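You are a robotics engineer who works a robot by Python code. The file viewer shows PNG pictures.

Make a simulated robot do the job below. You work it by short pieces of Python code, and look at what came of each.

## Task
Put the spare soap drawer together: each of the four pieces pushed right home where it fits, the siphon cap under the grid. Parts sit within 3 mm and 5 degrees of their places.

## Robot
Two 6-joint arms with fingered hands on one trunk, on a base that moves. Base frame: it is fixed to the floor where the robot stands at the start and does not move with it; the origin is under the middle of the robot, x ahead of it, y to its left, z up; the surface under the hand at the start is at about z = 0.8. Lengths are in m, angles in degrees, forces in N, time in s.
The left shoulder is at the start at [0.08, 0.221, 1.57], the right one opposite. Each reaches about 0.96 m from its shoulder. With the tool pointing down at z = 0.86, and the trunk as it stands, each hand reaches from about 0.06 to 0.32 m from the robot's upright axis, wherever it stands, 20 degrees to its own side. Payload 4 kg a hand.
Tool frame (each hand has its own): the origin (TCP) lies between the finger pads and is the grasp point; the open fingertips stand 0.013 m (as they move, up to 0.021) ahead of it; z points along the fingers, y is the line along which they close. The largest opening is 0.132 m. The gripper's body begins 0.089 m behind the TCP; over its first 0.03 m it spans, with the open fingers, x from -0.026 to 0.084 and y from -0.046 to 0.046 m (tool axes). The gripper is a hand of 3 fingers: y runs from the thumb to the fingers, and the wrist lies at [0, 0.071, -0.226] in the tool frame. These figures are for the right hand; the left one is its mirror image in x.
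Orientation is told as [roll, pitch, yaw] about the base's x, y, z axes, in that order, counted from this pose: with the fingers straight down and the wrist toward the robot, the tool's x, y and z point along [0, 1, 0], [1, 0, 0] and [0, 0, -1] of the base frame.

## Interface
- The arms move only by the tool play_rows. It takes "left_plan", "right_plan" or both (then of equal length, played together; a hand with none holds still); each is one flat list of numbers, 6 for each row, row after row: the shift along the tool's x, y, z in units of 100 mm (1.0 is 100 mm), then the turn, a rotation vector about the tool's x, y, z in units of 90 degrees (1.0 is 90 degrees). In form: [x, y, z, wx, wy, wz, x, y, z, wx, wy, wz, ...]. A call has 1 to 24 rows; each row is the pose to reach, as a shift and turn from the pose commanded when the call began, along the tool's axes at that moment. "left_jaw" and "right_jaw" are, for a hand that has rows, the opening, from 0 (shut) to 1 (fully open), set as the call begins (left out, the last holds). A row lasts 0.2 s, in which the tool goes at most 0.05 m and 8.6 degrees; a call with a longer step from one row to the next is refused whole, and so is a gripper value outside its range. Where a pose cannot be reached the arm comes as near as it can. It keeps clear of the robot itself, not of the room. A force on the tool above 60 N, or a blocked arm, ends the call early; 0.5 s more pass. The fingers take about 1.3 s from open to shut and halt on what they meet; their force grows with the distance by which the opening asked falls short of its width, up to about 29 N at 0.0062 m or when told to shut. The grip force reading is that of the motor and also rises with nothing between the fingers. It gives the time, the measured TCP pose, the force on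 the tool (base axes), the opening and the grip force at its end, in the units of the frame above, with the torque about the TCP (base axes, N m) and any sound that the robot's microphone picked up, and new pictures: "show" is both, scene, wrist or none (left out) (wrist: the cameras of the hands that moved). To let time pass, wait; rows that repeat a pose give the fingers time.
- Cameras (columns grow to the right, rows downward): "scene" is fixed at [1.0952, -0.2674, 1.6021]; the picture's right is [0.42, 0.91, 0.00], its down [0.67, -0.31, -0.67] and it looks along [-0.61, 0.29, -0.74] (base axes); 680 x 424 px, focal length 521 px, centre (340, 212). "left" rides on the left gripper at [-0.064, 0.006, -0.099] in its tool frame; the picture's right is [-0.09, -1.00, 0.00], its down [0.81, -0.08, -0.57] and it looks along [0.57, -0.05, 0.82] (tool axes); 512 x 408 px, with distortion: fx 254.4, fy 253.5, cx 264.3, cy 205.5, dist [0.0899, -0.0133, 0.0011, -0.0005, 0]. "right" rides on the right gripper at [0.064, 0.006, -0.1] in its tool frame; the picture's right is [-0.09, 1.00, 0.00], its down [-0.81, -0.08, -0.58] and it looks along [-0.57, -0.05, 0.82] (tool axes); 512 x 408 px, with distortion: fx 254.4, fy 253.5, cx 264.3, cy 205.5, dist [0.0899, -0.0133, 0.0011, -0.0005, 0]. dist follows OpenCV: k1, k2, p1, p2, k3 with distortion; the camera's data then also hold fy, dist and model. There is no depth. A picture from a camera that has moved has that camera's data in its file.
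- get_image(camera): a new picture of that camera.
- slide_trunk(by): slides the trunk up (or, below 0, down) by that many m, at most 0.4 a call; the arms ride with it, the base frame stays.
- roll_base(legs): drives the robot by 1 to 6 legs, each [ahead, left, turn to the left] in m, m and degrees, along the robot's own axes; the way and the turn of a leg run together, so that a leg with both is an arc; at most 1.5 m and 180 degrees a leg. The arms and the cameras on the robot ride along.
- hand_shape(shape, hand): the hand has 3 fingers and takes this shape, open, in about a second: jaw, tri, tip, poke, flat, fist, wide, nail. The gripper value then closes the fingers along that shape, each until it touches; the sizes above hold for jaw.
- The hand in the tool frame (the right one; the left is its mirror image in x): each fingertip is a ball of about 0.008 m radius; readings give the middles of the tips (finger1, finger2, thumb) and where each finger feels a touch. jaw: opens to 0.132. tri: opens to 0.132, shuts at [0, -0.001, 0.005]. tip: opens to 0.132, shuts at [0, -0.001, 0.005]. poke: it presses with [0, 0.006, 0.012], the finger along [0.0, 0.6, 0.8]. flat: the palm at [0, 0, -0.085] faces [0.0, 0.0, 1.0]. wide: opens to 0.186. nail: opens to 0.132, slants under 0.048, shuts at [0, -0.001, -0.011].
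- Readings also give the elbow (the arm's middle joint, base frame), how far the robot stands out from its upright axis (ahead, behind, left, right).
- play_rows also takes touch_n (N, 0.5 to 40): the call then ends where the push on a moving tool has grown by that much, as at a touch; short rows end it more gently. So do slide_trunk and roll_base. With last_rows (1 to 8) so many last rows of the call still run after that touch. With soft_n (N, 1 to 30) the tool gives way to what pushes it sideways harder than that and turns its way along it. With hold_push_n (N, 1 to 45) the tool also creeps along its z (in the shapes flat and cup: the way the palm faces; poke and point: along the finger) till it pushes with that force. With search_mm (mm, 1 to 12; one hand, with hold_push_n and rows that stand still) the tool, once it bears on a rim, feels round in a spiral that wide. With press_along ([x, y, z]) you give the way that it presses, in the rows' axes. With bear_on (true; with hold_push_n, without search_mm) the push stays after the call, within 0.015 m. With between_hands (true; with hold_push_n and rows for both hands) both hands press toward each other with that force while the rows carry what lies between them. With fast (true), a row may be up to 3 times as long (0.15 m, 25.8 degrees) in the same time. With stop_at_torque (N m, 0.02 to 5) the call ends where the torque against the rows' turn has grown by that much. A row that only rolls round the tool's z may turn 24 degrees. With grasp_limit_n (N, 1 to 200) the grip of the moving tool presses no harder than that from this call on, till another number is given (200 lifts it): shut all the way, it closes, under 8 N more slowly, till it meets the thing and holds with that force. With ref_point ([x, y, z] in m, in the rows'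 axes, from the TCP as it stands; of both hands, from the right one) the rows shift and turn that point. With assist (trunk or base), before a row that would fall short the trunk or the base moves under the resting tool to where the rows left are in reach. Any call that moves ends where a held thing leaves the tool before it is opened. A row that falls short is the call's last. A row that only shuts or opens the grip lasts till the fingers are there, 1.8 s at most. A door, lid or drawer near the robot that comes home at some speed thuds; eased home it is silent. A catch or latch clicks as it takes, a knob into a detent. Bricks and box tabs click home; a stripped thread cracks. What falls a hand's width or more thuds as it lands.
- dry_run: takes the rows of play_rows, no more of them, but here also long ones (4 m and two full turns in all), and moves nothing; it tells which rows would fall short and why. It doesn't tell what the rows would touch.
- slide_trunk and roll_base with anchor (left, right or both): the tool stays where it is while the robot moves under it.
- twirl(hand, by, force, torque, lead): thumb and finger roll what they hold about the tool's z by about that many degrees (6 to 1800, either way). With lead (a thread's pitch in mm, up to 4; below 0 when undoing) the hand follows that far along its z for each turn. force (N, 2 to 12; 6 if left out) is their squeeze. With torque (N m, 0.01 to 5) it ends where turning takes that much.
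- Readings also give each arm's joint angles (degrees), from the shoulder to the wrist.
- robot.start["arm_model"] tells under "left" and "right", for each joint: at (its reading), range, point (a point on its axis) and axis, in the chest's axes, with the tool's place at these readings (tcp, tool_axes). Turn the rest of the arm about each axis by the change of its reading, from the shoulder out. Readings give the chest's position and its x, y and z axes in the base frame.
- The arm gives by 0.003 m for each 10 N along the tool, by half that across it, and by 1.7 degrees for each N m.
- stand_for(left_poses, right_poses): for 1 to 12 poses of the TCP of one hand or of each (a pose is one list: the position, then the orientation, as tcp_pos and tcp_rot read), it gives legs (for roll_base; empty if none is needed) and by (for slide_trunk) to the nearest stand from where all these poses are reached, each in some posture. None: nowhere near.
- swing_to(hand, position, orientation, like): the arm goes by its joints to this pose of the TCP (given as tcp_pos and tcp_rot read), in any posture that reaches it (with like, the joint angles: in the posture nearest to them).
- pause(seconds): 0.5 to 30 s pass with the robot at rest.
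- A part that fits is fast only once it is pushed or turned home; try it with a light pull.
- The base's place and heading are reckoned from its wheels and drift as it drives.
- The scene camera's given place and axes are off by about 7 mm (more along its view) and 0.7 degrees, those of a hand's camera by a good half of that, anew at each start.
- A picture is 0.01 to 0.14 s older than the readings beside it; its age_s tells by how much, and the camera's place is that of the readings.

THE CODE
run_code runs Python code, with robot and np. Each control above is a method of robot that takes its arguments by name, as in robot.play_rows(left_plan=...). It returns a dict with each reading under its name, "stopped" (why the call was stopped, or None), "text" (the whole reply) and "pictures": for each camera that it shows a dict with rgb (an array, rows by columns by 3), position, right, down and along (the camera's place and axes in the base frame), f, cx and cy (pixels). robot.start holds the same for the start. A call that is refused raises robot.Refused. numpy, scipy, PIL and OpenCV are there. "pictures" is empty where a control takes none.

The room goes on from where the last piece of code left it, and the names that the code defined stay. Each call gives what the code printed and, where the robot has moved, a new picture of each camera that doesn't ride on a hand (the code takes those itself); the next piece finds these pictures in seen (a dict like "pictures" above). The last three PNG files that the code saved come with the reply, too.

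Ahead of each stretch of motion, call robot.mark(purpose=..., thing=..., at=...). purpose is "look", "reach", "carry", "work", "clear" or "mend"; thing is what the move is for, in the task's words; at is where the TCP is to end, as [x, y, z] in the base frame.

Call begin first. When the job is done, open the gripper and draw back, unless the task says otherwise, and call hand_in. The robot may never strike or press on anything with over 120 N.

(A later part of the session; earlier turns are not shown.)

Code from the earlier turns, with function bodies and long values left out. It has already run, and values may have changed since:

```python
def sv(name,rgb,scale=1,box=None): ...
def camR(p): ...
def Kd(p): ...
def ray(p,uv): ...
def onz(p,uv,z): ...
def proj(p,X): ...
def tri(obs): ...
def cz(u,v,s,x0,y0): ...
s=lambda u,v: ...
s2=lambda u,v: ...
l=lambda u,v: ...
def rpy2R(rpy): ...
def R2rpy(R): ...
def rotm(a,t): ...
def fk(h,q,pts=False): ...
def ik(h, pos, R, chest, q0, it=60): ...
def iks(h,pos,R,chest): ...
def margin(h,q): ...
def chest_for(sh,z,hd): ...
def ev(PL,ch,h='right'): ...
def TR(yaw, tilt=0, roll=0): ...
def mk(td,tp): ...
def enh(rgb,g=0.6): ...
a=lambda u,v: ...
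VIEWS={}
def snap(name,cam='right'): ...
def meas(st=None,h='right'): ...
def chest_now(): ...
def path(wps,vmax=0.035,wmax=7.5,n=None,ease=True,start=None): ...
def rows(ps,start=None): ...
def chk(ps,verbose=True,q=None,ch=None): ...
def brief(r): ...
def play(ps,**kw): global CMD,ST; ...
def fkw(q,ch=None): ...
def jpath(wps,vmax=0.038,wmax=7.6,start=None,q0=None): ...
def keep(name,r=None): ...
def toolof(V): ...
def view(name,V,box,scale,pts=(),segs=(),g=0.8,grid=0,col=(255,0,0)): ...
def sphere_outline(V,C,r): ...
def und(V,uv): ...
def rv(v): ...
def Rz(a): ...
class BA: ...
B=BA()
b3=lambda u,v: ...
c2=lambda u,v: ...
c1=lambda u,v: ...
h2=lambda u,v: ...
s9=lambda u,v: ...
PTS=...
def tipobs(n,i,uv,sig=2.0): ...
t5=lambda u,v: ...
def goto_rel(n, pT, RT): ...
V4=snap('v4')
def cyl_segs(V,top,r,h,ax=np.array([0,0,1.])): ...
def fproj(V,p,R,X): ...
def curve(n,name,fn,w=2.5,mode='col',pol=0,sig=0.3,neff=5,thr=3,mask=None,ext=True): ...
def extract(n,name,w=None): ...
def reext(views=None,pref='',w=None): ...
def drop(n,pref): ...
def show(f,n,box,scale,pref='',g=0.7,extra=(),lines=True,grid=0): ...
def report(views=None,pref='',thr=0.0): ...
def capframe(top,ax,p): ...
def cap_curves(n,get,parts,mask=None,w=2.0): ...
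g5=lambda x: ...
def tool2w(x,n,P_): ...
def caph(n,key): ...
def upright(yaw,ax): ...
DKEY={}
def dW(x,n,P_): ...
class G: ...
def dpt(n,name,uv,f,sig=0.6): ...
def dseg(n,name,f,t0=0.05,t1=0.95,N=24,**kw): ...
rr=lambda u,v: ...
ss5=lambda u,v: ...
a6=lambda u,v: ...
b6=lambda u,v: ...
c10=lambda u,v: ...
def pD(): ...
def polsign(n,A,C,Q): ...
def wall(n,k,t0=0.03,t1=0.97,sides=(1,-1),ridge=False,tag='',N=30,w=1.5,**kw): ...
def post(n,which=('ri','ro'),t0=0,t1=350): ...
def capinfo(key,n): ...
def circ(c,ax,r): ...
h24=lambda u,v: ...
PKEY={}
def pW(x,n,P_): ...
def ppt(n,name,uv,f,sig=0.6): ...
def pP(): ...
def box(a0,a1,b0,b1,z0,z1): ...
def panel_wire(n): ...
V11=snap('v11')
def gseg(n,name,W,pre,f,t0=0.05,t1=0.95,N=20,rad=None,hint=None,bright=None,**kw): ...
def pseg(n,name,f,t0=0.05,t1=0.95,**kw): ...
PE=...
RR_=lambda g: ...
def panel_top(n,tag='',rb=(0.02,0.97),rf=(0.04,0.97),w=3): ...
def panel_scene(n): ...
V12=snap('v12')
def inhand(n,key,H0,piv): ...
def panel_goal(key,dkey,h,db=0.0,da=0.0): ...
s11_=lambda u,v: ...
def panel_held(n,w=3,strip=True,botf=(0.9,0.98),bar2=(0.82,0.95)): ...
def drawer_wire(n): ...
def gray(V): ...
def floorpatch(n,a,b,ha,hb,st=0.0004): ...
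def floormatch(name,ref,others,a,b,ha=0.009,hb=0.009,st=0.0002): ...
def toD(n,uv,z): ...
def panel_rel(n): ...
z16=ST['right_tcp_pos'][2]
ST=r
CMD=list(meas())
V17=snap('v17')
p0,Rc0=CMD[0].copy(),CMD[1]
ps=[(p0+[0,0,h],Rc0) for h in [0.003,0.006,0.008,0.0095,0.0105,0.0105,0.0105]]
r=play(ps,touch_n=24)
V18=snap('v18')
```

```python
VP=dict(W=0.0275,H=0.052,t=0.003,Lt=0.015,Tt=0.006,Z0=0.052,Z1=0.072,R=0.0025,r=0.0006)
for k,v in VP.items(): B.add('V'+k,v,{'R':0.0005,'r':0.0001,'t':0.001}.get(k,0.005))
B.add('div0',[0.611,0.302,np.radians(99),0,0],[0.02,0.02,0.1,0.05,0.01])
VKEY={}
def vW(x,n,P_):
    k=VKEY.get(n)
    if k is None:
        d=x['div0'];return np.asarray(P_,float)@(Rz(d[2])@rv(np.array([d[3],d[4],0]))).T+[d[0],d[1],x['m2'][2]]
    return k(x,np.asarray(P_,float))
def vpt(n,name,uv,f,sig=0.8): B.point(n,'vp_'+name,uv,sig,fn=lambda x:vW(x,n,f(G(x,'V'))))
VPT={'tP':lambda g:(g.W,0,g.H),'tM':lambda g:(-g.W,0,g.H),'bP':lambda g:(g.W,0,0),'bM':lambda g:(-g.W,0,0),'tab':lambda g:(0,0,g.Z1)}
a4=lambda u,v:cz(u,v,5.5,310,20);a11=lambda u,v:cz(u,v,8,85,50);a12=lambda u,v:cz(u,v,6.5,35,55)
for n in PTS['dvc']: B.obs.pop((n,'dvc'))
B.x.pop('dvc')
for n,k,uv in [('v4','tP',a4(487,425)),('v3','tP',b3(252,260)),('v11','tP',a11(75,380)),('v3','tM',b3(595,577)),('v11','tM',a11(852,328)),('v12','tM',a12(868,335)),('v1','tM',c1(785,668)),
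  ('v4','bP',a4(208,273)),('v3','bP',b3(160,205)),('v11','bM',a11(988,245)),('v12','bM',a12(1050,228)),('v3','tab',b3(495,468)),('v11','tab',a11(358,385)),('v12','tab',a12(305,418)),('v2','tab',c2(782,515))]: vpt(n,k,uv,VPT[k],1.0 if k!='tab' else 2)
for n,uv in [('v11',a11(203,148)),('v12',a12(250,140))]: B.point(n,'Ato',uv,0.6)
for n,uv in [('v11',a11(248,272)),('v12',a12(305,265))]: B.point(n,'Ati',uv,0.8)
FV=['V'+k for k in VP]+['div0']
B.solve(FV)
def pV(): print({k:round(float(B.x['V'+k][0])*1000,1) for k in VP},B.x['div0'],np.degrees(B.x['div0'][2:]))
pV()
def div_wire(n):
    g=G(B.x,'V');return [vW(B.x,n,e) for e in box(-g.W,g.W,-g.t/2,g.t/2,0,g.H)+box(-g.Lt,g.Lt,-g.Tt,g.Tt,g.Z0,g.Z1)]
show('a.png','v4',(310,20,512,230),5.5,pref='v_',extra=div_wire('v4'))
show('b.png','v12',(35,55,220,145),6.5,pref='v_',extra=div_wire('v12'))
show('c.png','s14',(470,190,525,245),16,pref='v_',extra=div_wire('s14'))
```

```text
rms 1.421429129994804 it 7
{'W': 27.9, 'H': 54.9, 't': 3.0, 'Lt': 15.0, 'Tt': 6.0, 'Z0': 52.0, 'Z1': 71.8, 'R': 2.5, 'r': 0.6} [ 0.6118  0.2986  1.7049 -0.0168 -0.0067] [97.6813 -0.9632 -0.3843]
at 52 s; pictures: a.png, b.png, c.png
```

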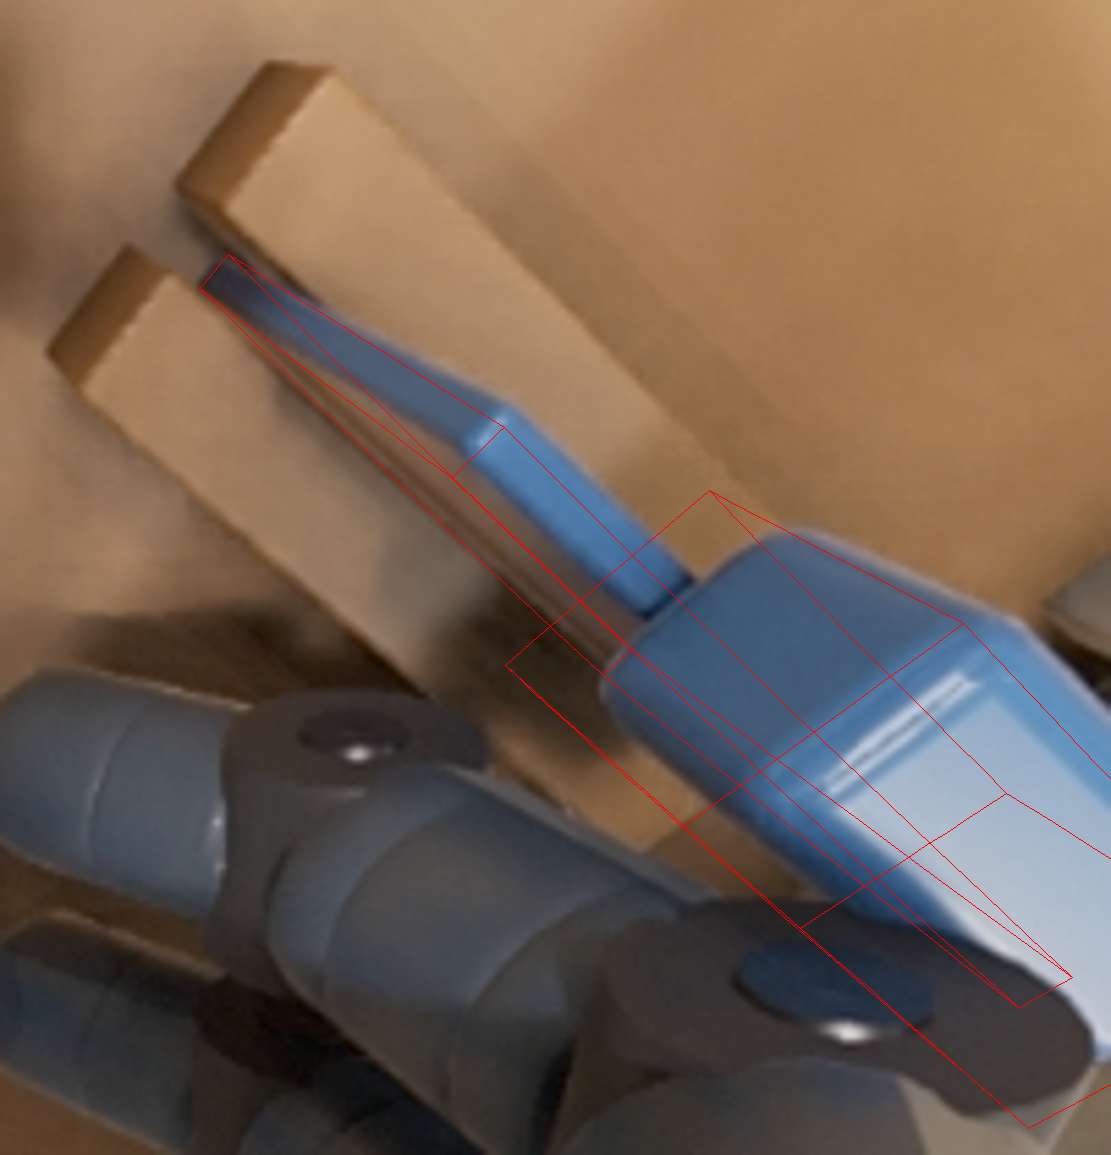

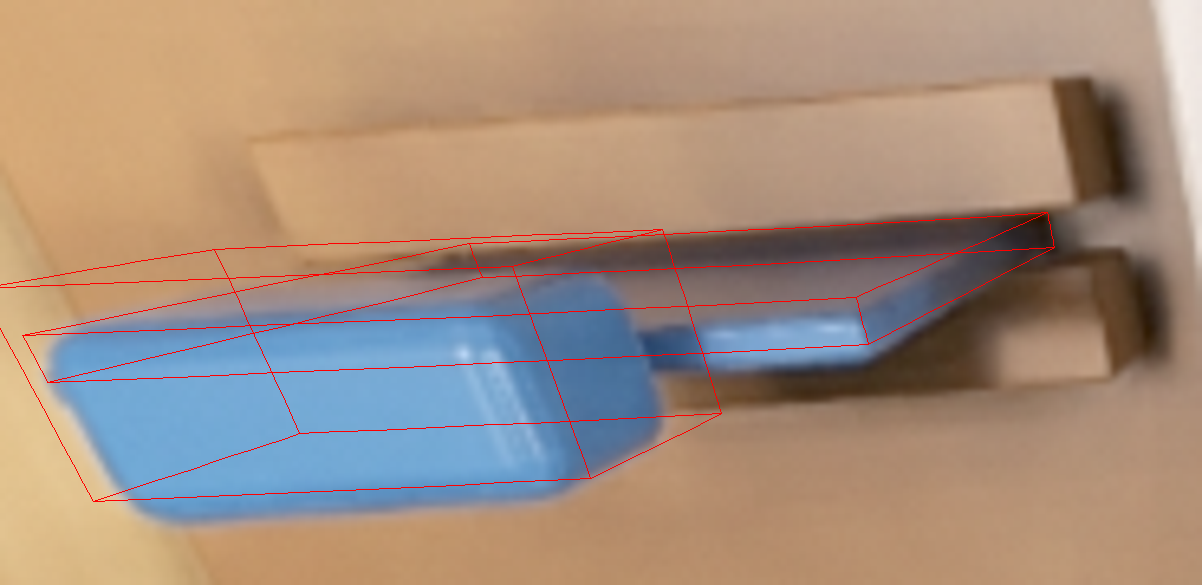

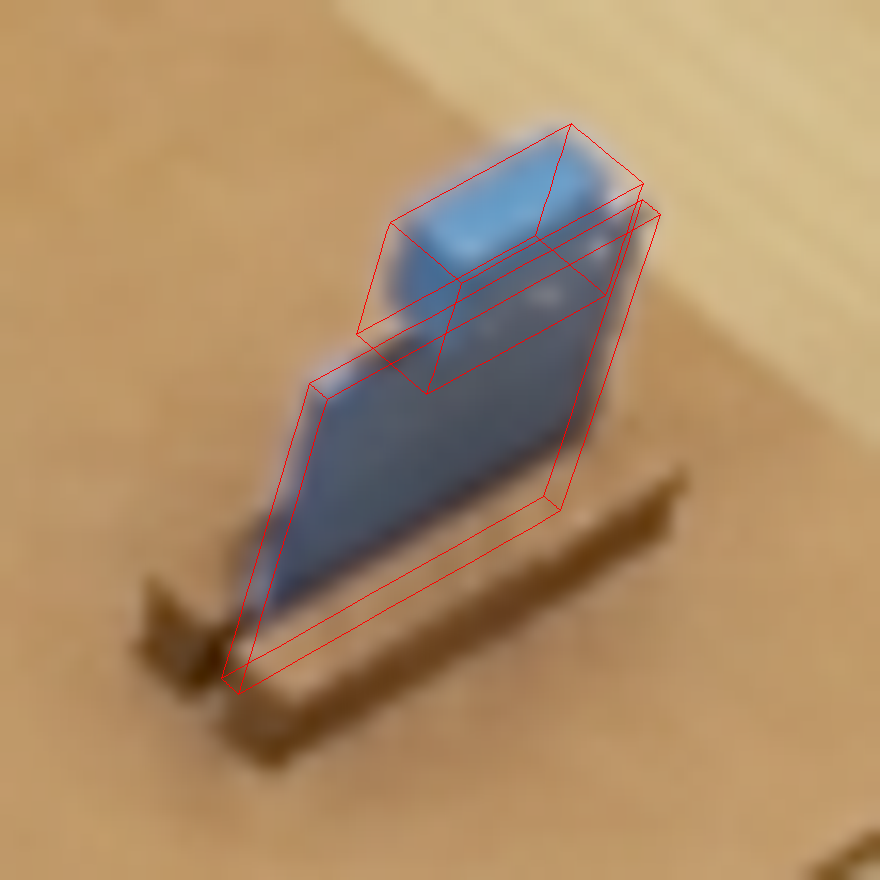

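```python
B.x['VLt']=np.array([0.013]);B.x['VTt']=np.array([0.005]);B.x['VZ0']=np.array([0.055]);B.x['Vt']=np.array([0.0026])
B.solve(it=5);pV();print(B.x['mount'],[B.x['d_'+n] for n in['v3','v4','v11','v12']])
def vseg(n,name,f,t0=0.1,t1=0.9,**kw):
    kw.setdefault('N',12);kw.setdefault('neff',3);gseg(n,'v_'+name,vW,'V',f,t0,t1,**kw)
Rv=lambda g:g.R;rv_=lambda g:g.r
def tabE(ax,s1,s2):
    # rounded edge of the tab along axis ax at the signs of the two other axes
    def f(g):
        h=[g.Lt-g.R,g.Tt-g.R,(g.Z1-g.Z0)/2-g.R];c=np.array([0,0,(g.Z1+g.Z0)/2]);o=[i for i in range(3) if i!=ax];A=np.zeros(3);A[o[0]]=s1*h[o[0]];A[o[1]]=s2*h[o[1]];C=A.copy();A[ax]=-h[ax];C[ax]=h[ax];return A+c,C+c
    hint=np.zeros(3);o=[i for i in range(3) if i!=ax];hint[o[0]]=s1;hint[o[1]]=s2
    return f,hint
def plE(ax,s1,s2):
    def f(g):
        h=[g.W-g.r,g.t/2-g.r,g.H/2-g.r];c=np.array([0,0,g.H/2]);o=[i for i in range(3) if i!=ax];A=np.zeros(3);A[o[0]]=s1*h[o[0]];A[o[1]]=s2*h[o[1]];C=A.copy();A[ax]=-h[ax];C[ax]=h[ax];return A+c,C+c
    hint=np.zeros(3);o=[i for i in range(3) if i!=ax];hint[o[0]]=s1;hint[o[1]]=s2
    return f,hint
def vedge(n,part,ax,s1,s2,t0=0.1,t1=0.9,mode='r',inside=-1,tag='',**kw):
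    f,h=(tabE if part=='T' else plE)(ax,s1,s2);nm='%s%d%+d%+d%s'%(part,ax,s1,s2,tag)
    # blue is dark in red, so the bright side is outside
    def fn0(x): A,C=f(G(x,'V'));return vW(x,n,np.array([A,C]))
    vseg(n,nm,f,t0,t1,rad=Rv if part=='T' else rv_,hint=h,mode=mode,ext=False,**kw)
    c=B.cur[(n,'v_'+nm)];p=B.cam(n)[0];X=c['fn'](B.x,p);m=len(X)//2;Q=fn0(B.x);d=(Q[1]-Q[0])/np.linalg.norm(Q[1]-Q[0]);foot=Q[0]+d*((X[m]-Q[0])@d)
    c['pol']=polsign(n,X[m-1],X[m+1],X[m]+(X[m]-foot)/np.linalg.norm(X[m]-foot)*0.002)*(1 if mode=='r' else -1);extract(n,'v_'+nm)
def sil(n,part,ax):
    # the two silhouette edges along ax, as seen from view n
    g=G(B.x,'V');Q=vW(B.x,n,np.vstack([np.zeros(3),np.eye(3)]));pc=(Q[1:]-Q[0])@(B.cam(n)[0]-Q[0])
    h=[g.Lt-g.R,g.Tt-g.R,(g.Z1-g.Z0)/2-g.R] if part=='T' else [g.W-g.r,g.t/2-g.r,g.H/2-g.r];pc=pc-[0,0,(g.Z1+g.Z0)/2 if part=='T' else g.H/2]
    o=[i for i in range(3) if i!=ax];cs=[(s1,s2) for s1 in(1,-1) for s2 in(1,-1)];v0=-pc[o]
    ang=[np.arctan2(np.cross(v0,v0+np.array(c_)*np.array(h)[o]),v0@(v0+np.array(c_)*np.array(h)[o])) for c_ in cs]
    return [cs[int(np.argmin(ang))],cs[int(np.argmax(ang))]]
for n in ['v2','v3','v4','v11','v12','v13']: print(n,[(p_,ax,sil(n,p_,ax)) for p_ in 'TP' for ax in range(3)])
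show('a.png','v4',(310,20,512,230),5.5,pref='v_',extra=div_wire('v4'))
show('b.png','v12',(35,55,220,145),6.5,pref='v_',extra=div_wire('v12'))
show('c.png','v3',(310,30,425,130),10,pref='v_',extra=div_wire('v3'))
```

```text
rms 0.47463794069920895 it 4
{'W': 27.8, 'H': 55.0, 't': 3.0, 'Lt': 15.0, 'Tt': 6.0, 'Z0': 52.0, 'Z1': 72.2, 'R': 2.5, 'r': 0.6} [ 0.6117  0.2987  1.7105 -0.0181 -0.0059] [98.0022 -1.0376 -0.3391]
[-0.0019 -0.0024  0.0006  0.0023 -0.0038  0.002 ] [array([-0.0005, -0.0002, -0.0002,  0.0001, -0.0001, -0.0027]), array([ 0.0004, -0.0001, -0.0001,  0.0011, -0.0013,  0.0009]), array([-0.0006, -0.0003, -0.0001, -0.0007,  0.0013, -0.001 ]), array([ 0.0002,  0.0001,  0.0002, -0.0007,  0.001 ,  0.0005])]
v2 [('T', 0, [(-1, 1), (1, -1)]), ('T', 1, [(-1, 1), (1, -1)]), ('T', 2, [(-1, 1), (1, -1)]), ('P', 0, [(-1, 1), (1, -1)]), ('P', 1, [(-1, 1), (1, -1)]), ('P', 2, [(-1, 1), (1, -1)])]
v3 [('T', 0, [(-1, 1), (1, -1)]), ('T', 1, [(-1, 1), (1, -1)]), ('T', 2, [(-1, 1), (1, -1)]), ('P', 0, [(-1, 1), (1, -1)]), ('P', 1, [(-1, 1), (1, -1)]), ('P', 2, [(-1, 1), (1, -1)])]
v4 [('T', 0, [(-1, 1), (1, -1)]), ('T', 1, [(-1, 1), (1, -1)]), ('T', 2, [(-1, 1), (1, -1)]), ('P', 0, [(-1, 1), (1, -1)]), ('P', 1, [(-1, 1), (1, -1)]), ('P', 2, [(-1, 1), (1, -1)])]
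v11 [('T', 0, [(-1, -1), (1, 1)]), ('T', 1, [(-1, -1), (1, 1)]), ('T', 2, [(1, -1), (-1, 1)]), ('P', 0, [(-1, -1), (1, 1)]), ('P', 1, [(-1, -1), (1, 1)]), ('P', 2, [(1, -1), (-1, 1)])]
v12 [('T', 0, [(-1, -1), (1, 1)]), ('T', 1, [(-1, -1), (1, 1)]), ('T', 2, [(1, -1), (-1, 1)]), ('P', 0, [(-1, -1), (1, 1)]), ('P', 1, [(-1, -1), (1, 1)]), ('P', 2, [(1, -1), (-1, 1)])]
v13 [('T', 0, [(-1, -1), (1, 1)]), ('T', 1, [(-1, -1), (1, 1)]), ('T', 2, [(1, -1), (-1, 1)]), ('P', 0, [(-1, -1), (1, 1)]), ('P', 1, [(-1, -1), (1, 1)]), ('P', 2, [(1, -1), (-1, 1)])]
at 52 s; pictures: a.png, b.png, c.png
```

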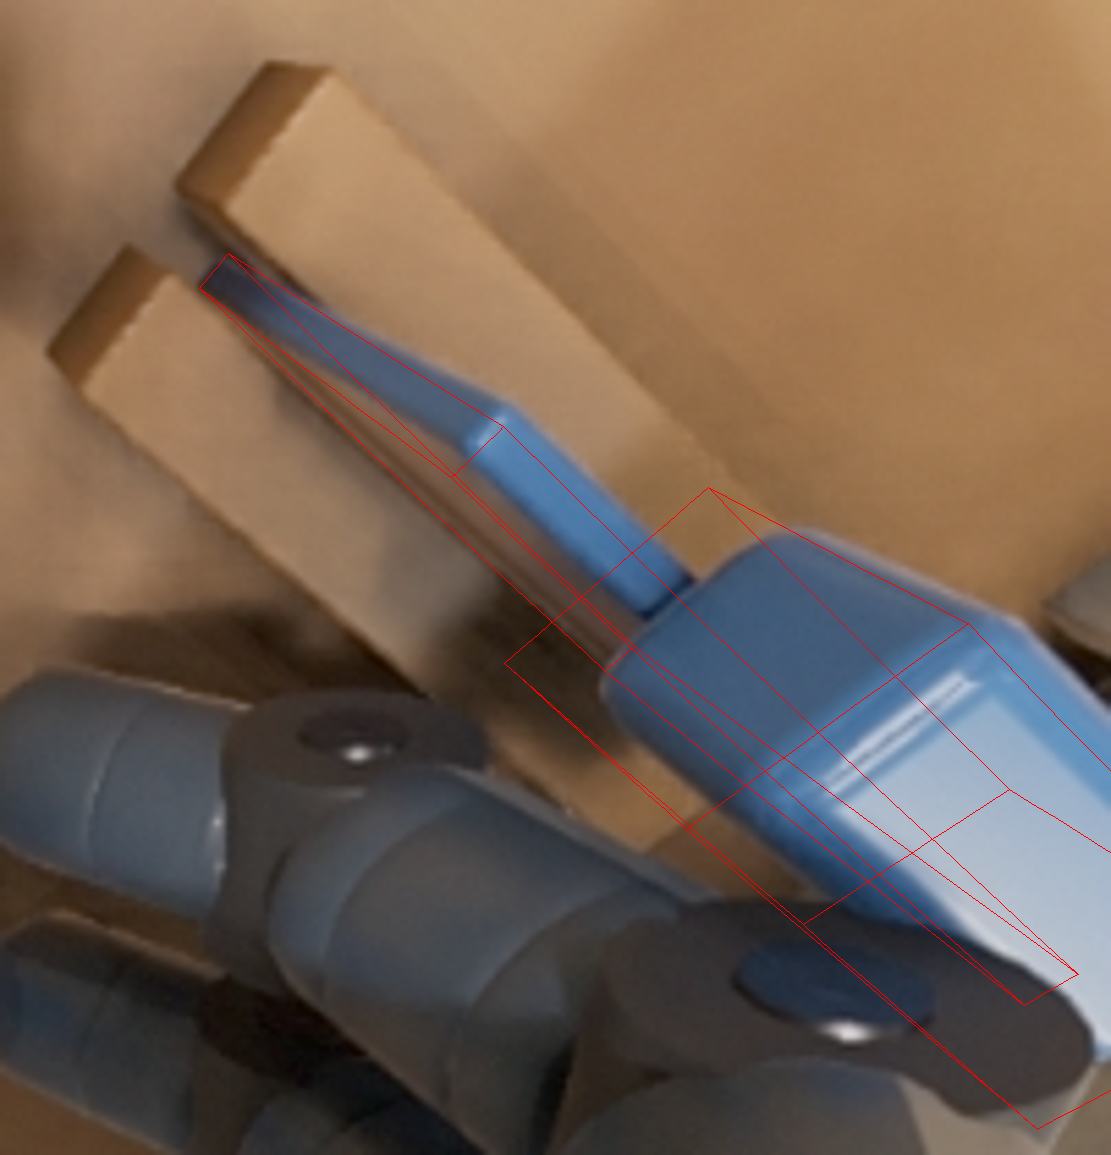

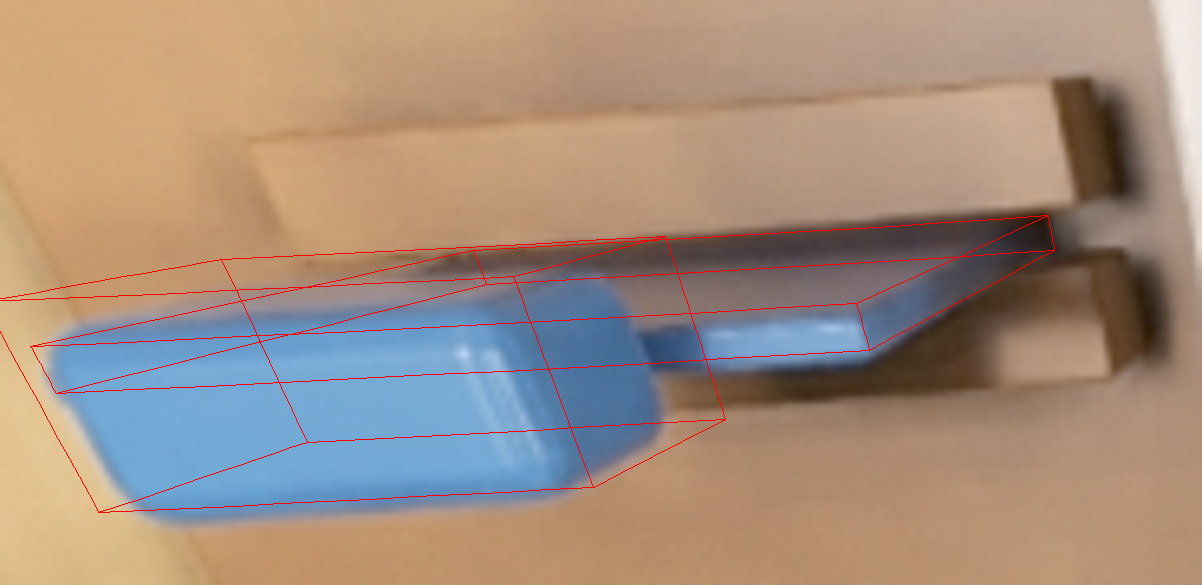

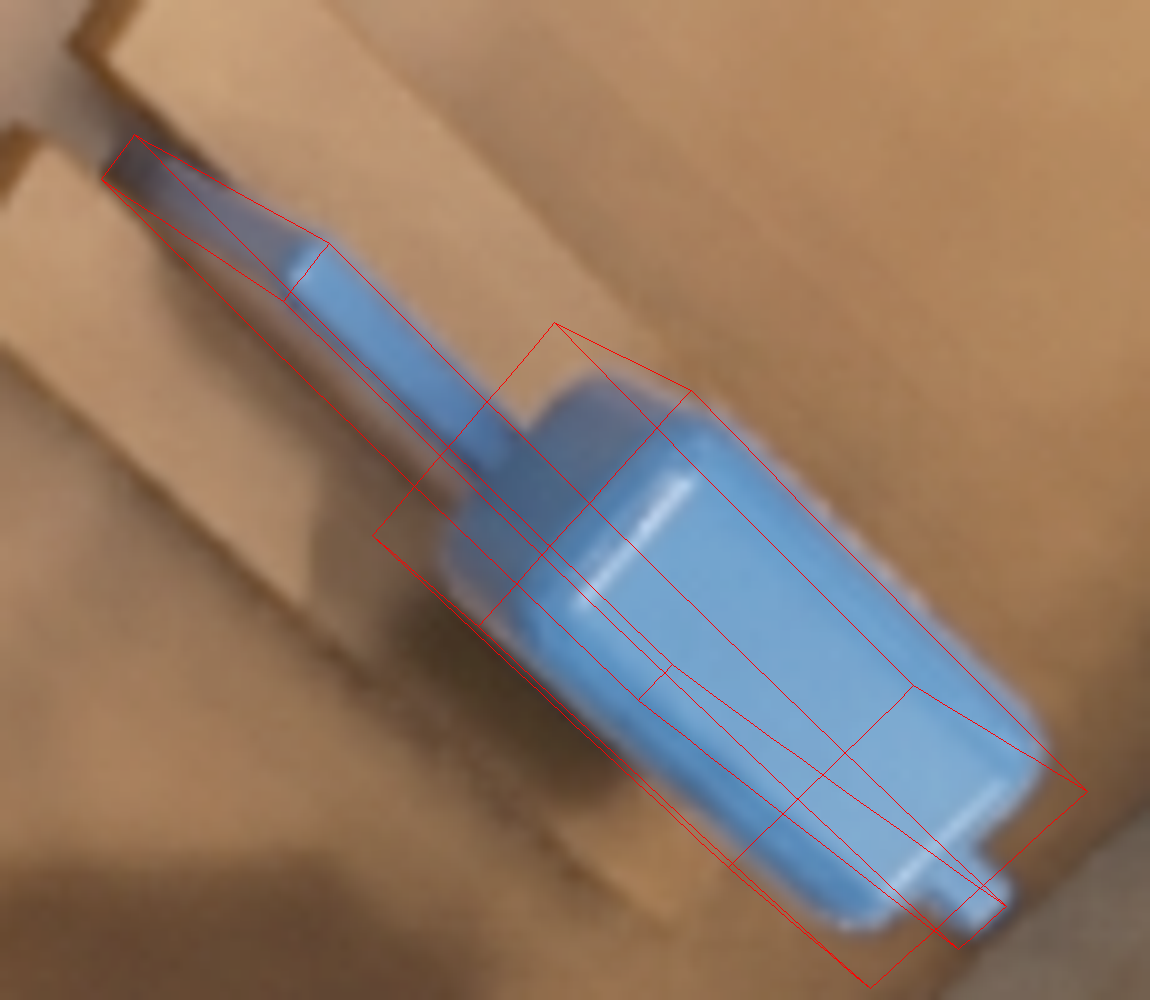

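```python
B.add('VLt',0.0128,0.003);B.add('VTt',0.0055,0.002);B.add('VZ0',0.055,0.003);B.add('VZ1',0.073,0.003);B.add('Vt',0.0026,0.001);B.add('VR',0.0022,0.0004)
def lean_key(n):
    def W(x,P_):
        d=x['div0'];return P_@(Rz(d[2])@rv(np.array([d[3]+x['lean_'+n][0],d[4],0]))).T+[d[0],d[1],x['m2'][2]]
    return W
LN=['v1','v2','v3','v4','v11','v12','v13']
for n in LN: B.add('lean_'+n,0,0.02);VKEY[n]=lean_key(n)
FV2=FV+['lean_'+n for n in LN]
B.solve(FV2);print([B.x['lean_'+n] for n in LN])
w=3
for n in['v3','v4']:
    vedge(n,'T',0,-1,1,*((0.1,0.9) if n=='v3' else (0.75,1.0)),w=w);vedge(n,'T',1,1,-1,0.65,1.0,w=w,N=6,tag='a',neff=1);vedge(n,'T',2,1,-1,w=w)
    vedge(n,'T',0,1,-1,*((0.1,0.9) if n=='v3' else (0.4,0.95)),w=w)
    vedge(n,'P',0,-1,1,0.8,0.97,w=2);vedge(n,'P',2,1,-1,0.35,0.95,w=2)
vedge('v3','T',1,-1,1,-0.1,0.15,w=w,N=5,neff=1);vedge('v3','T',1,-1,1,0.9,1.1,w=w,N=5,neff=1,tag='b')
for n in['v11','v12']:
    vedge(n,'T',0,1,1,w=w);vedge(n,'T',1,1,1,0.7,1.05,w=w,N=6,neff=1);vedge(n,'T',1,-1,-1,0.0,0.25,w=w,N=6,neff=1);vedge(n,'T',2,-1,1,w=w)
    vedge(n,'P',0,1,1,0.03,0.2,w=2,mode='b');vedge(n,'P',2,-1,1,0.65,0.95,w=2,mode='b')
vedge('v2','T',0,-1,1,w=2);vedge('v2','T',1,-1,1,0.2,0.8,w=2,N=5,neff=1)
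for _ in range(3): B.solve(FV2,verbose=False);reext(pref='v_',w=1.5)
B.solve(it=4);pV();print([B.x['lean_'+n] for n in LN],B.x['mount']);report(pref='v_',thr=0.25)
show('a.png','v4',(310,20,512,230),5.5,pref='v_',extra=div_wire('v4')[:12])
show('b.png','v12',(35,55,220,145),6.5,pref='v_',extra=div_wire('v12')[:12])
show('c.png','v3',(310,30,425,130),10,pref='v_',extra=div_wire('v3')[:12])
```

```text
rms 0.35255448474903356 it 5
[array([-0.0017]), array([0.0042]), array([0.0075]), array([0.0228]), array([-0.0188]), array([-0.0166]), array([0.])]
rms 0.4731100521215619 it 3
{'W': 28.0, 'H': 54.6, 't': 3.0, 'Lt': 13.5, 'Tt': 5.7, 'Z0': 55.2, 'Z1': 72.8, 'R': 2.3, 'r': 0.6} [ 0.6117  0.2987  1.7224 -0.0176 -0.0006] [98.6879 -1.0101 -0.0364]
[array([-0.0006]), array([0.0046]), array([0.0098]), array([0.0258]), array([-0.0223]), array([-0.0202]), array([0.])] [-0.002  -0.0023  0.0006  0.0023 -0.0038  0.002 ]
v3/v_T1+1-1a n5 -0.44±0.58 | v3/v_T2+1-1 n12 -0.39±0.19 | v3/v_T0+1-1 n12 -0.78±0.40 | v3/v_P2+1-1 n9 -0.12±0.72 | v4/v_T0+1-1 n12 0.41±0.33 | v3/v_T1-1+1 n4 -0.57±0.28 | v12/v_T1+1+1 n6 -0.28±0.23 | v2/v_T0-1+1 n9 0.22±0.60
at 52 s; pictures: a.png, b.png, c.png
```

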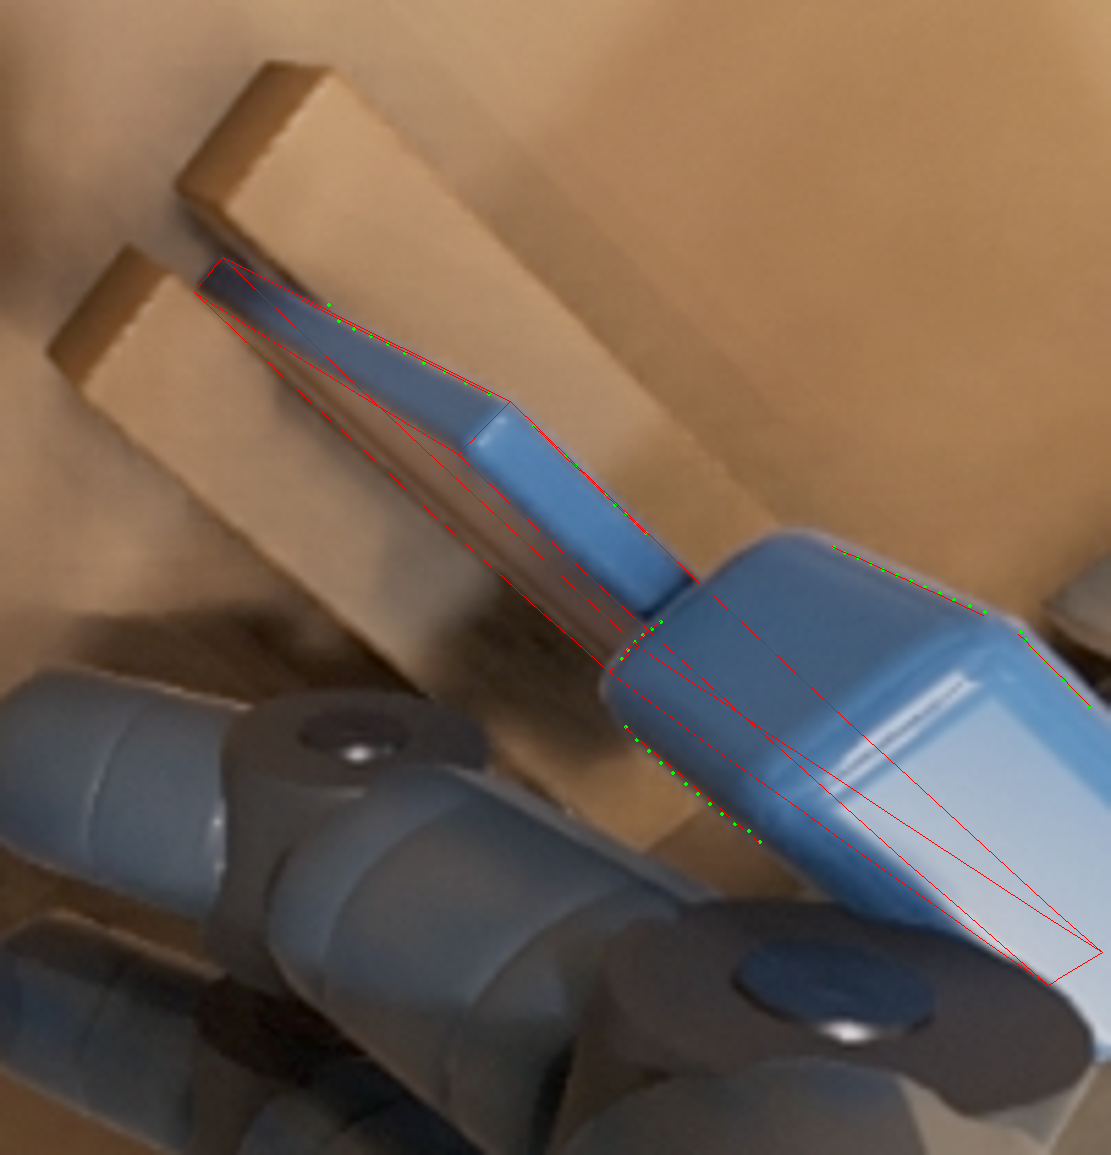

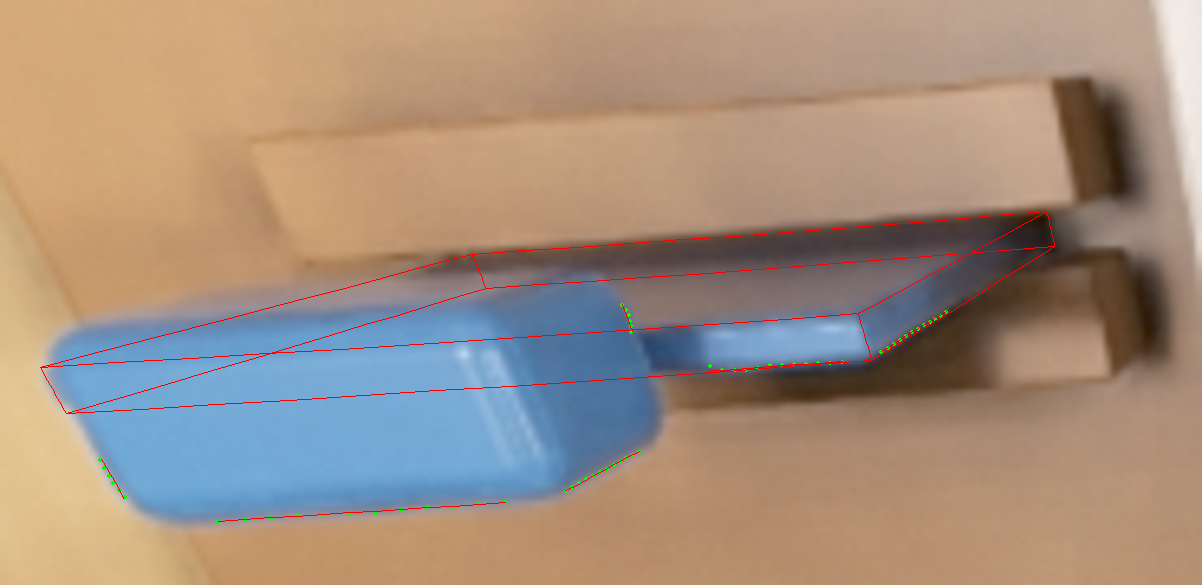

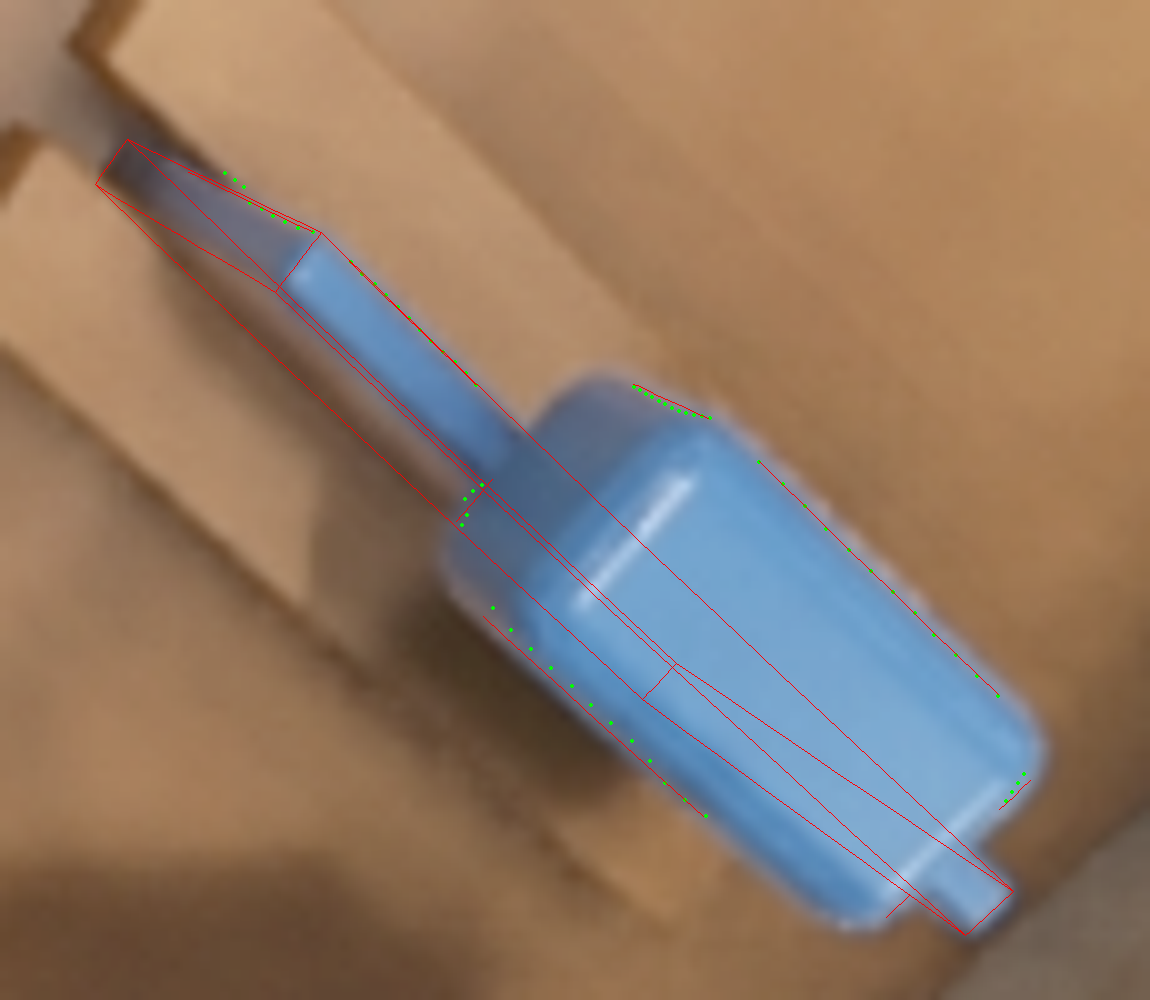

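```python
robot.mark(purpose='clear',thing='front panel',at=[0.752,-0.368,0.925])
p0,Rc0=CMD[0].copy(),CMD[1]
r=play([(p0+[0,0,-0.0015],Rc0)],right_jaw=0.26)
r=robot.slide_trunk(by=0.05);ST=r;CMD[0]=CMD[0]+[0,0,0.05];brief(r);print(r['chest position'],CMD[0])
V19=snap('v19');B.addview('v19');VIEWS['s19']=robot.get_image(camera='scene')['pictures']['scene']
sv('a.png',enh(V19['rgb'],1.0),2.4)
gv=G(B.x,'V');yd=np.degrees(B.x['div0'][2])-90
tabc=vW(B.x,'v12',(0,0,0.064));print(tabc,yd)
q_now=np.array([0,35,0,45,25,-100,45.])
for t in [4,6,8,10]:
    o=[]
    for z in [0.879,0.90,0.915,0.935]:
        q,e=ik('right',(tabc[0],tabc[1],z),TR(yd,t,-1.5),chest_now(),q_now);o.append((q[[3,5]].round(0).tolist(),round(e*1000)))
    for z in [0.865,0.94]:
        q,e=ik('right',(0.754,-0.193,z),TR(-80.5,t,-1.5),chest_now(),[65,20,0,60,30,-100,60]);o.append((q[[3,5]].round(0).tolist(),round(e*1000)))
    print(t,o)
```

```text
{'stopped': None, 'time_s': 52.3, 'right_tcp_pos': [0.7532, -0.3679, 0.8752], 'right_tcp_rot': [6.6, 7.5, -80.8], 'right_wrist_force': [-0.8, 0.1, -0.2], 'right_moment': [0.01, -0.01, 0.01], 'right_finger_gap': 0.0224, 'right_gripper_force': 0.2, 'right_joint angles': [88.7, 42.0, 0.0, 29.6, 35.5, -104.5, 38.9]}
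{"right joints allow a turn about the tool's z of": [120.0, -10.0]}
{'stopped': None, 'time_s': 53.6, 'right_tcp_pos': [0.7526, -0.3664, 0.9254], 'right_tcp_rot': [6.6, 7.5, -80.8], 'right_wrist_force': [0.1, 0.0, 0.0], 'right_moment': [0.03, 0.0, 0.01], 'right_finger_gap': 0.0339, 'right_gripper_force': 0.1, 'right_joint angles': [88.6, 41.7, 0.0, 30.2, 35.6, -104.8, 39.1]}
[0.0601, -0.0218, 1.5364] [ 0.7552 -0.3694  0.9249]
[0.6093 0.2983 0.8745] 8.687949559704705
4 [([33.0, -100.0], 0), ([42.0, -105.0], 0), ([47.0, -109.0], 0), ([52.0, -112.0], 0), ([57.0, -94.0], 0), ([74.0, -106.0], 0)]
6 [([35.0, -100.0], 0), ([44.0, -105.0], 0), ([49.0, -109.0], 0), ([54.0, -112.0], 0), ([59.0, -94.0], 0), ([76.0, -105.0], 0)]
8 [([38.0, -100.0], 0), ([45.0, -105.0], 0), ([50.0, -108.0], 0), ([55.0, -112.0], 0), ([61.0, -93.0], 0), ([77.0, -104.0], 0)]
10 [([39.0, -101.0], 0), ([47.0, -105.0], 0), ([51.0, -108.0], 0), ([57.0, -112.0], 0), ([62.0, -92.0], 0), ([78.0, -103.0], 0)]
at 54 s; pictures: scene, a.png
```

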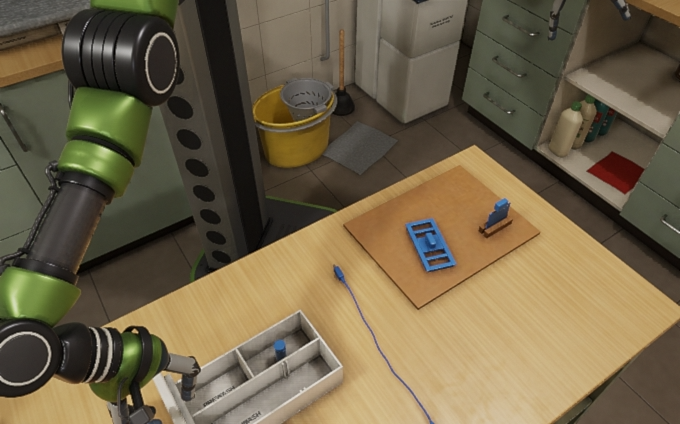

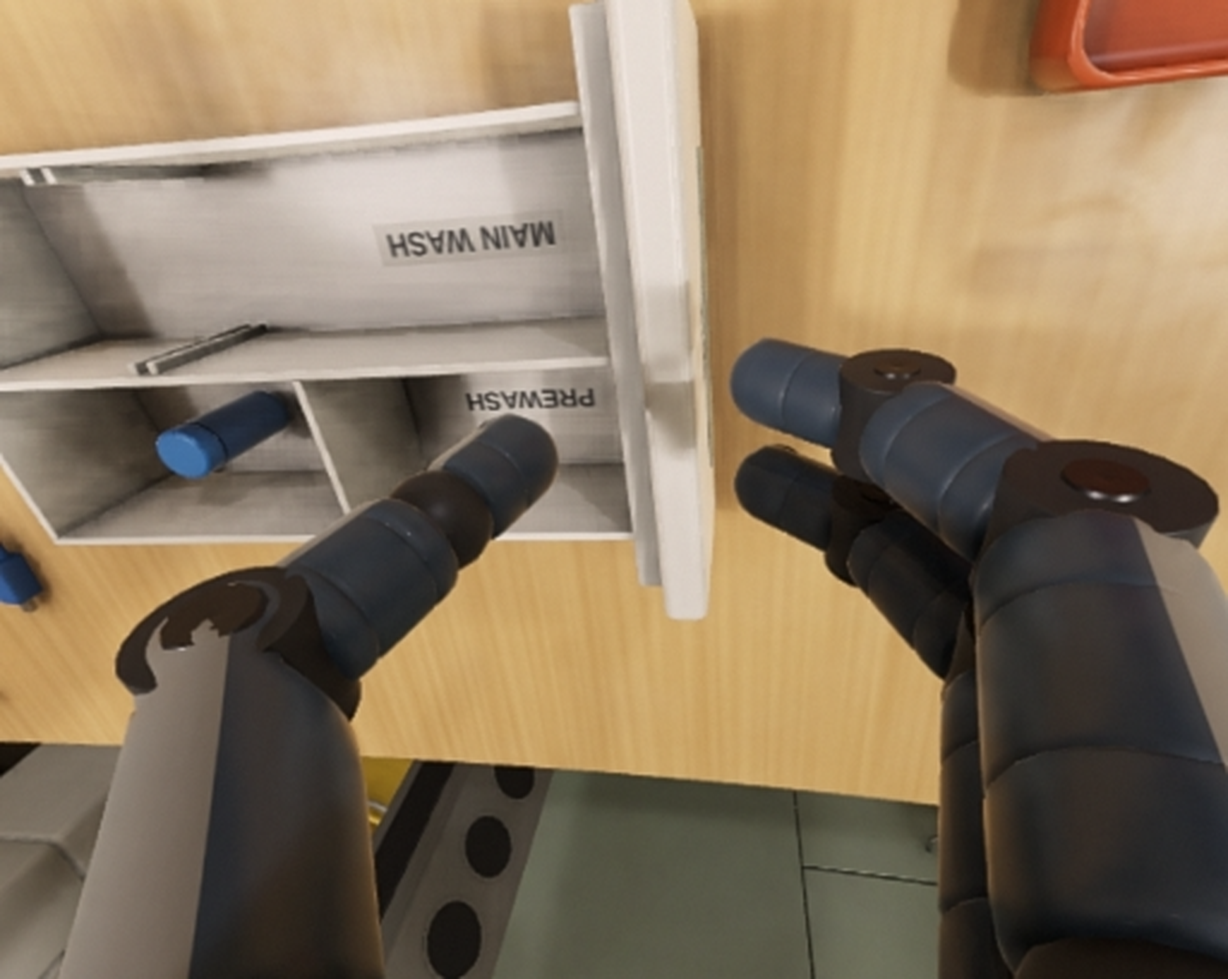

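```python
B.add('dr4',B.x['dr3'],[0.005,0.005,0.03]);DKEY['v19']=DKEY['s19']='dr4'
for k in['N','M','F','B','C']: wall('s19',k,0.05,0.75 if k in 'NM' else 0.95,ridge=True,w=2.5)
for _ in range(2): B.solve(['dr4'],verbose=False);reext(['s19'],w=1.3)
wall('v19','F',0.25,0.95,w=4);wall('v19','M',0.08,0.95,w=4);wall('v19','N',0.03,0.42,w=4);wall('v19','C',0.12,0.9,w=4);wall('v19','B',0.04,0.3,w=4)
for _ in range(2): B.solve(['d_v19','dr4'],verbose=False);reext(['v19'],w=1.5)
def onDrawer(n,key,org):
    def W(x,P_):
        d=x[key];g=G(x);return dW(x,n,P_@rv(d[3:]).T+d[:3]+org(x))
    return W
B.add('pd',np.zeros(6),[0.005]*3+[0.05]*3)
porg=lambda x:np.array([0,x['DbF'][0]-x['PGb'][0]/2,x['Dzt'][0]-x['PZb'][0]])
PKEY['v19']=onDrawer('v19','pd',porg);PKEY['s19']=onDrawer('s19','pd',porg)
pseg('v19','barbt',PE['barbt'],0.02,0.15,N=8,neff=2,mode='b',bright=(0,-1,0));pseg('v19','barbtr',PE['barbt'],0.9,0.98,N=8,neff=2,mode='b',bright=(0,-1,0))
pseg('v19','barL',PE['barL'],0.25,0.8,N=6,neff=2,mode='b',bright=(1,0,0));pseg('v19','barR',PE['barR'],0.4,0.9,N=6,neff=2,mode='b',bright=(-1,0,0));pseg('v19','endL',PE['endL'],0.3,0.7,N=6,neff=2,rad=RR_,hint=(-1,0,1),mode='b',bright=(1,0,0))
pseg('v19','botF',PE['botF'],0.05,0.97,N=24,rad=RR_,hint=(0,-1,0),mode='b',bright=(0,1,0));pseg('v19','vFL',PE['vFL'],0.1,0.9,N=12,neff=3,rad=RR_,hint=(0,-1,0),mode='b',bright=(0,1,0))
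B.add('capd',[0,0,0.009,0,0],[0.003,0.003,0.005,0.05,0.05])
def capD(n):
    def g(x):
        c=x['capd'];g_=G(x);return dW(x,n,np.array([g_.aP,g_.bP,g_.zp])+c[:3]),np.r_[c[3:],1]
    return g
for n in ['v19','v14','v15']: cap_curves(n,capD(n),{'top':(95,265),'sl':(1,0.1,0.85),'sr':(-1,0.1,0.85)},w=2.5)
for _ in range(3): B.solve(['pd','capd'],verbose=False);reext(['v19','v14','v15'],'cap_',w=1.5);reext(['v19'],'p_',w=1.5)
print(B.x['dr4'],'panel',B.x['pd'],B.sd['pd'],'cap',B.x['capd'],B.sd['capd']);report(['v19'],thr=0.25)
g_=G(B.x);print('cap top',g_.zp+B.x['capd'][2],'cap bottom above floor',g_.zp+B.x['capd'][2]-B.x['capdim'][1]-g_.zf)
show('a.png','v19',(0,0,330,280),3.6,g=1.0)
Rd=TR(yd,2,-1.5)
ps=jpath([((0.72,-0.1,0.94),TR(-62,6)),((0.64,0.2,0.935),TR(-8,5)),((tabc[0]+0.001,tabc[1]+0.001,0.918),Rd)])
o=chk(ps);print(robot.dry_run(right_plan=rows(ps))['text'])
```

```text
[ 0.7124 -0.1305  0.1704] panel [ 0.0012  0.0001  0.0019  0.0073 -0.0025 -0.0016] [0.0014 0.0002 0.0017 0.0055 0.0138 0.0023] cap [-0.0002  0.0007  0.0082  0.0278 -0.0191] [0.0002 0.0005 0.0004 0.0155 0.0232]
v19/p_barL n6 -0.97±0.51 | v19/p_endL n6 0.29±0.03 | v19/p_botF n17 -0.19±0.87 | v19/cap_sl n14 -0.10±0.52
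cap top 0.8487169301793045 cap bottom above floor 0.0005596594295809165
IK miss 2 0.006141996938281649
[ 0.755  -0.3541  0.92  ] [  6.   6. -81.] [  87.   38.   36.   36. -104.   42.] 
[ 0.7529 -0.3241  0.9165] [  6.   4. -81.] [  84.   32.   47.   36. -106.   47.] 
[ 0.7487 -0.2886  0.9178] [  6.   3. -80.] [  80.   26.   57.   36. -107.   51.] 
[ 0.7435 -0.2535  0.9217] [  6.   2. -78.] [  77.   21.   65.   37. -108.   54.] 
[ 0.7379 -0.2186  0.9268] [  6.   1. -75.] [  73.   18.   72.   37. -109.   57.] 
[ 0.7322 -0.1837  0.9319] [  6.  -0. -72.] [  69.   15.   76.   37. -110.   58.] 
[ 0.7271 -0.1485  0.936 ] [  6.  -0. -68.] [  65.   13.   80.   37. -110.   59.] 
[ 0.723  -0.1131  0.9384] [  6.  -0. -64.] [  60.   12.   81.   37. -111.   60.] 
[ 0.7202 -0.0775  0.9388] [  6.  -0. -59.] [  56.   12.   81.   37. -112.   60.] 
[ 0.7172 -0.0419  0.9387] [  6.  -0. -53.] [  51.   13.   81.   36. -112.   59.] 
[ 0.7129 -0.0064  0.9384] [  5.  -0. -47.] [  46.   13.   80.   36. -113.   58.] 
[0.7068 0.0288 0.938 ] [  6.  -0. -41.] [  41.   14.   79.   36. -113.   56.] 
[0.6987 0.0636 0.9374] [  6.  -0. -35.] [  37.   15.   77.   35. -114.   55.] 
[0.6885 0.0978 0.9368] [  6.  -0. -28.] [  32.   16.   76.   34. -114.   53.] 
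[0.6763 0.1313 0.9361] [  6.  -0. -22.] [  27.   17.   74.   33. -115.   51.] 
[0.6621 0.1641 0.9352] [  6.  -1. -16.] [  23.   19.   72.   33. -115.   49.] 
[0.6466 0.1963 0.9342] [  5.  -1. -10.] [  18.   21.   69.   32. -115.   47.] 
[0.6319 0.2287 0.9314] [ 5. -1. -4.] [  14.   23.   65.   30. -114.   44.] 
[0.6205 0.262  0.9254] [ 4. -1.  2.] [   9.   27.   57.   28. -113.   42.] 
[0.6134 0.2873 0.9201] [ 3. -1.  6.] [   6.   31.   50.   26. -110.   39.] 
[0.6103 0.2993 0.918 ] [ 2. -1.  9.] [   5.   34.   45.   25. -109.   38.] 
right hand would fall short: row 15, 16, 17, 18 (row 15: joint 5 at its end (1 is at the shoulder); short by 0.011 m and 2.0 degrees; another posture of the arm reaches the last pose; with assist the robot looks for a place from which the rows are in reach)
right fingertips at the last pose, as now bent (base frame): [[0.63, 0.317, 0.92], [0.634, 0.294, 0.918], [0.581, 0.298, 0.919]]
at 54 s; pictures: scene, a.png
```

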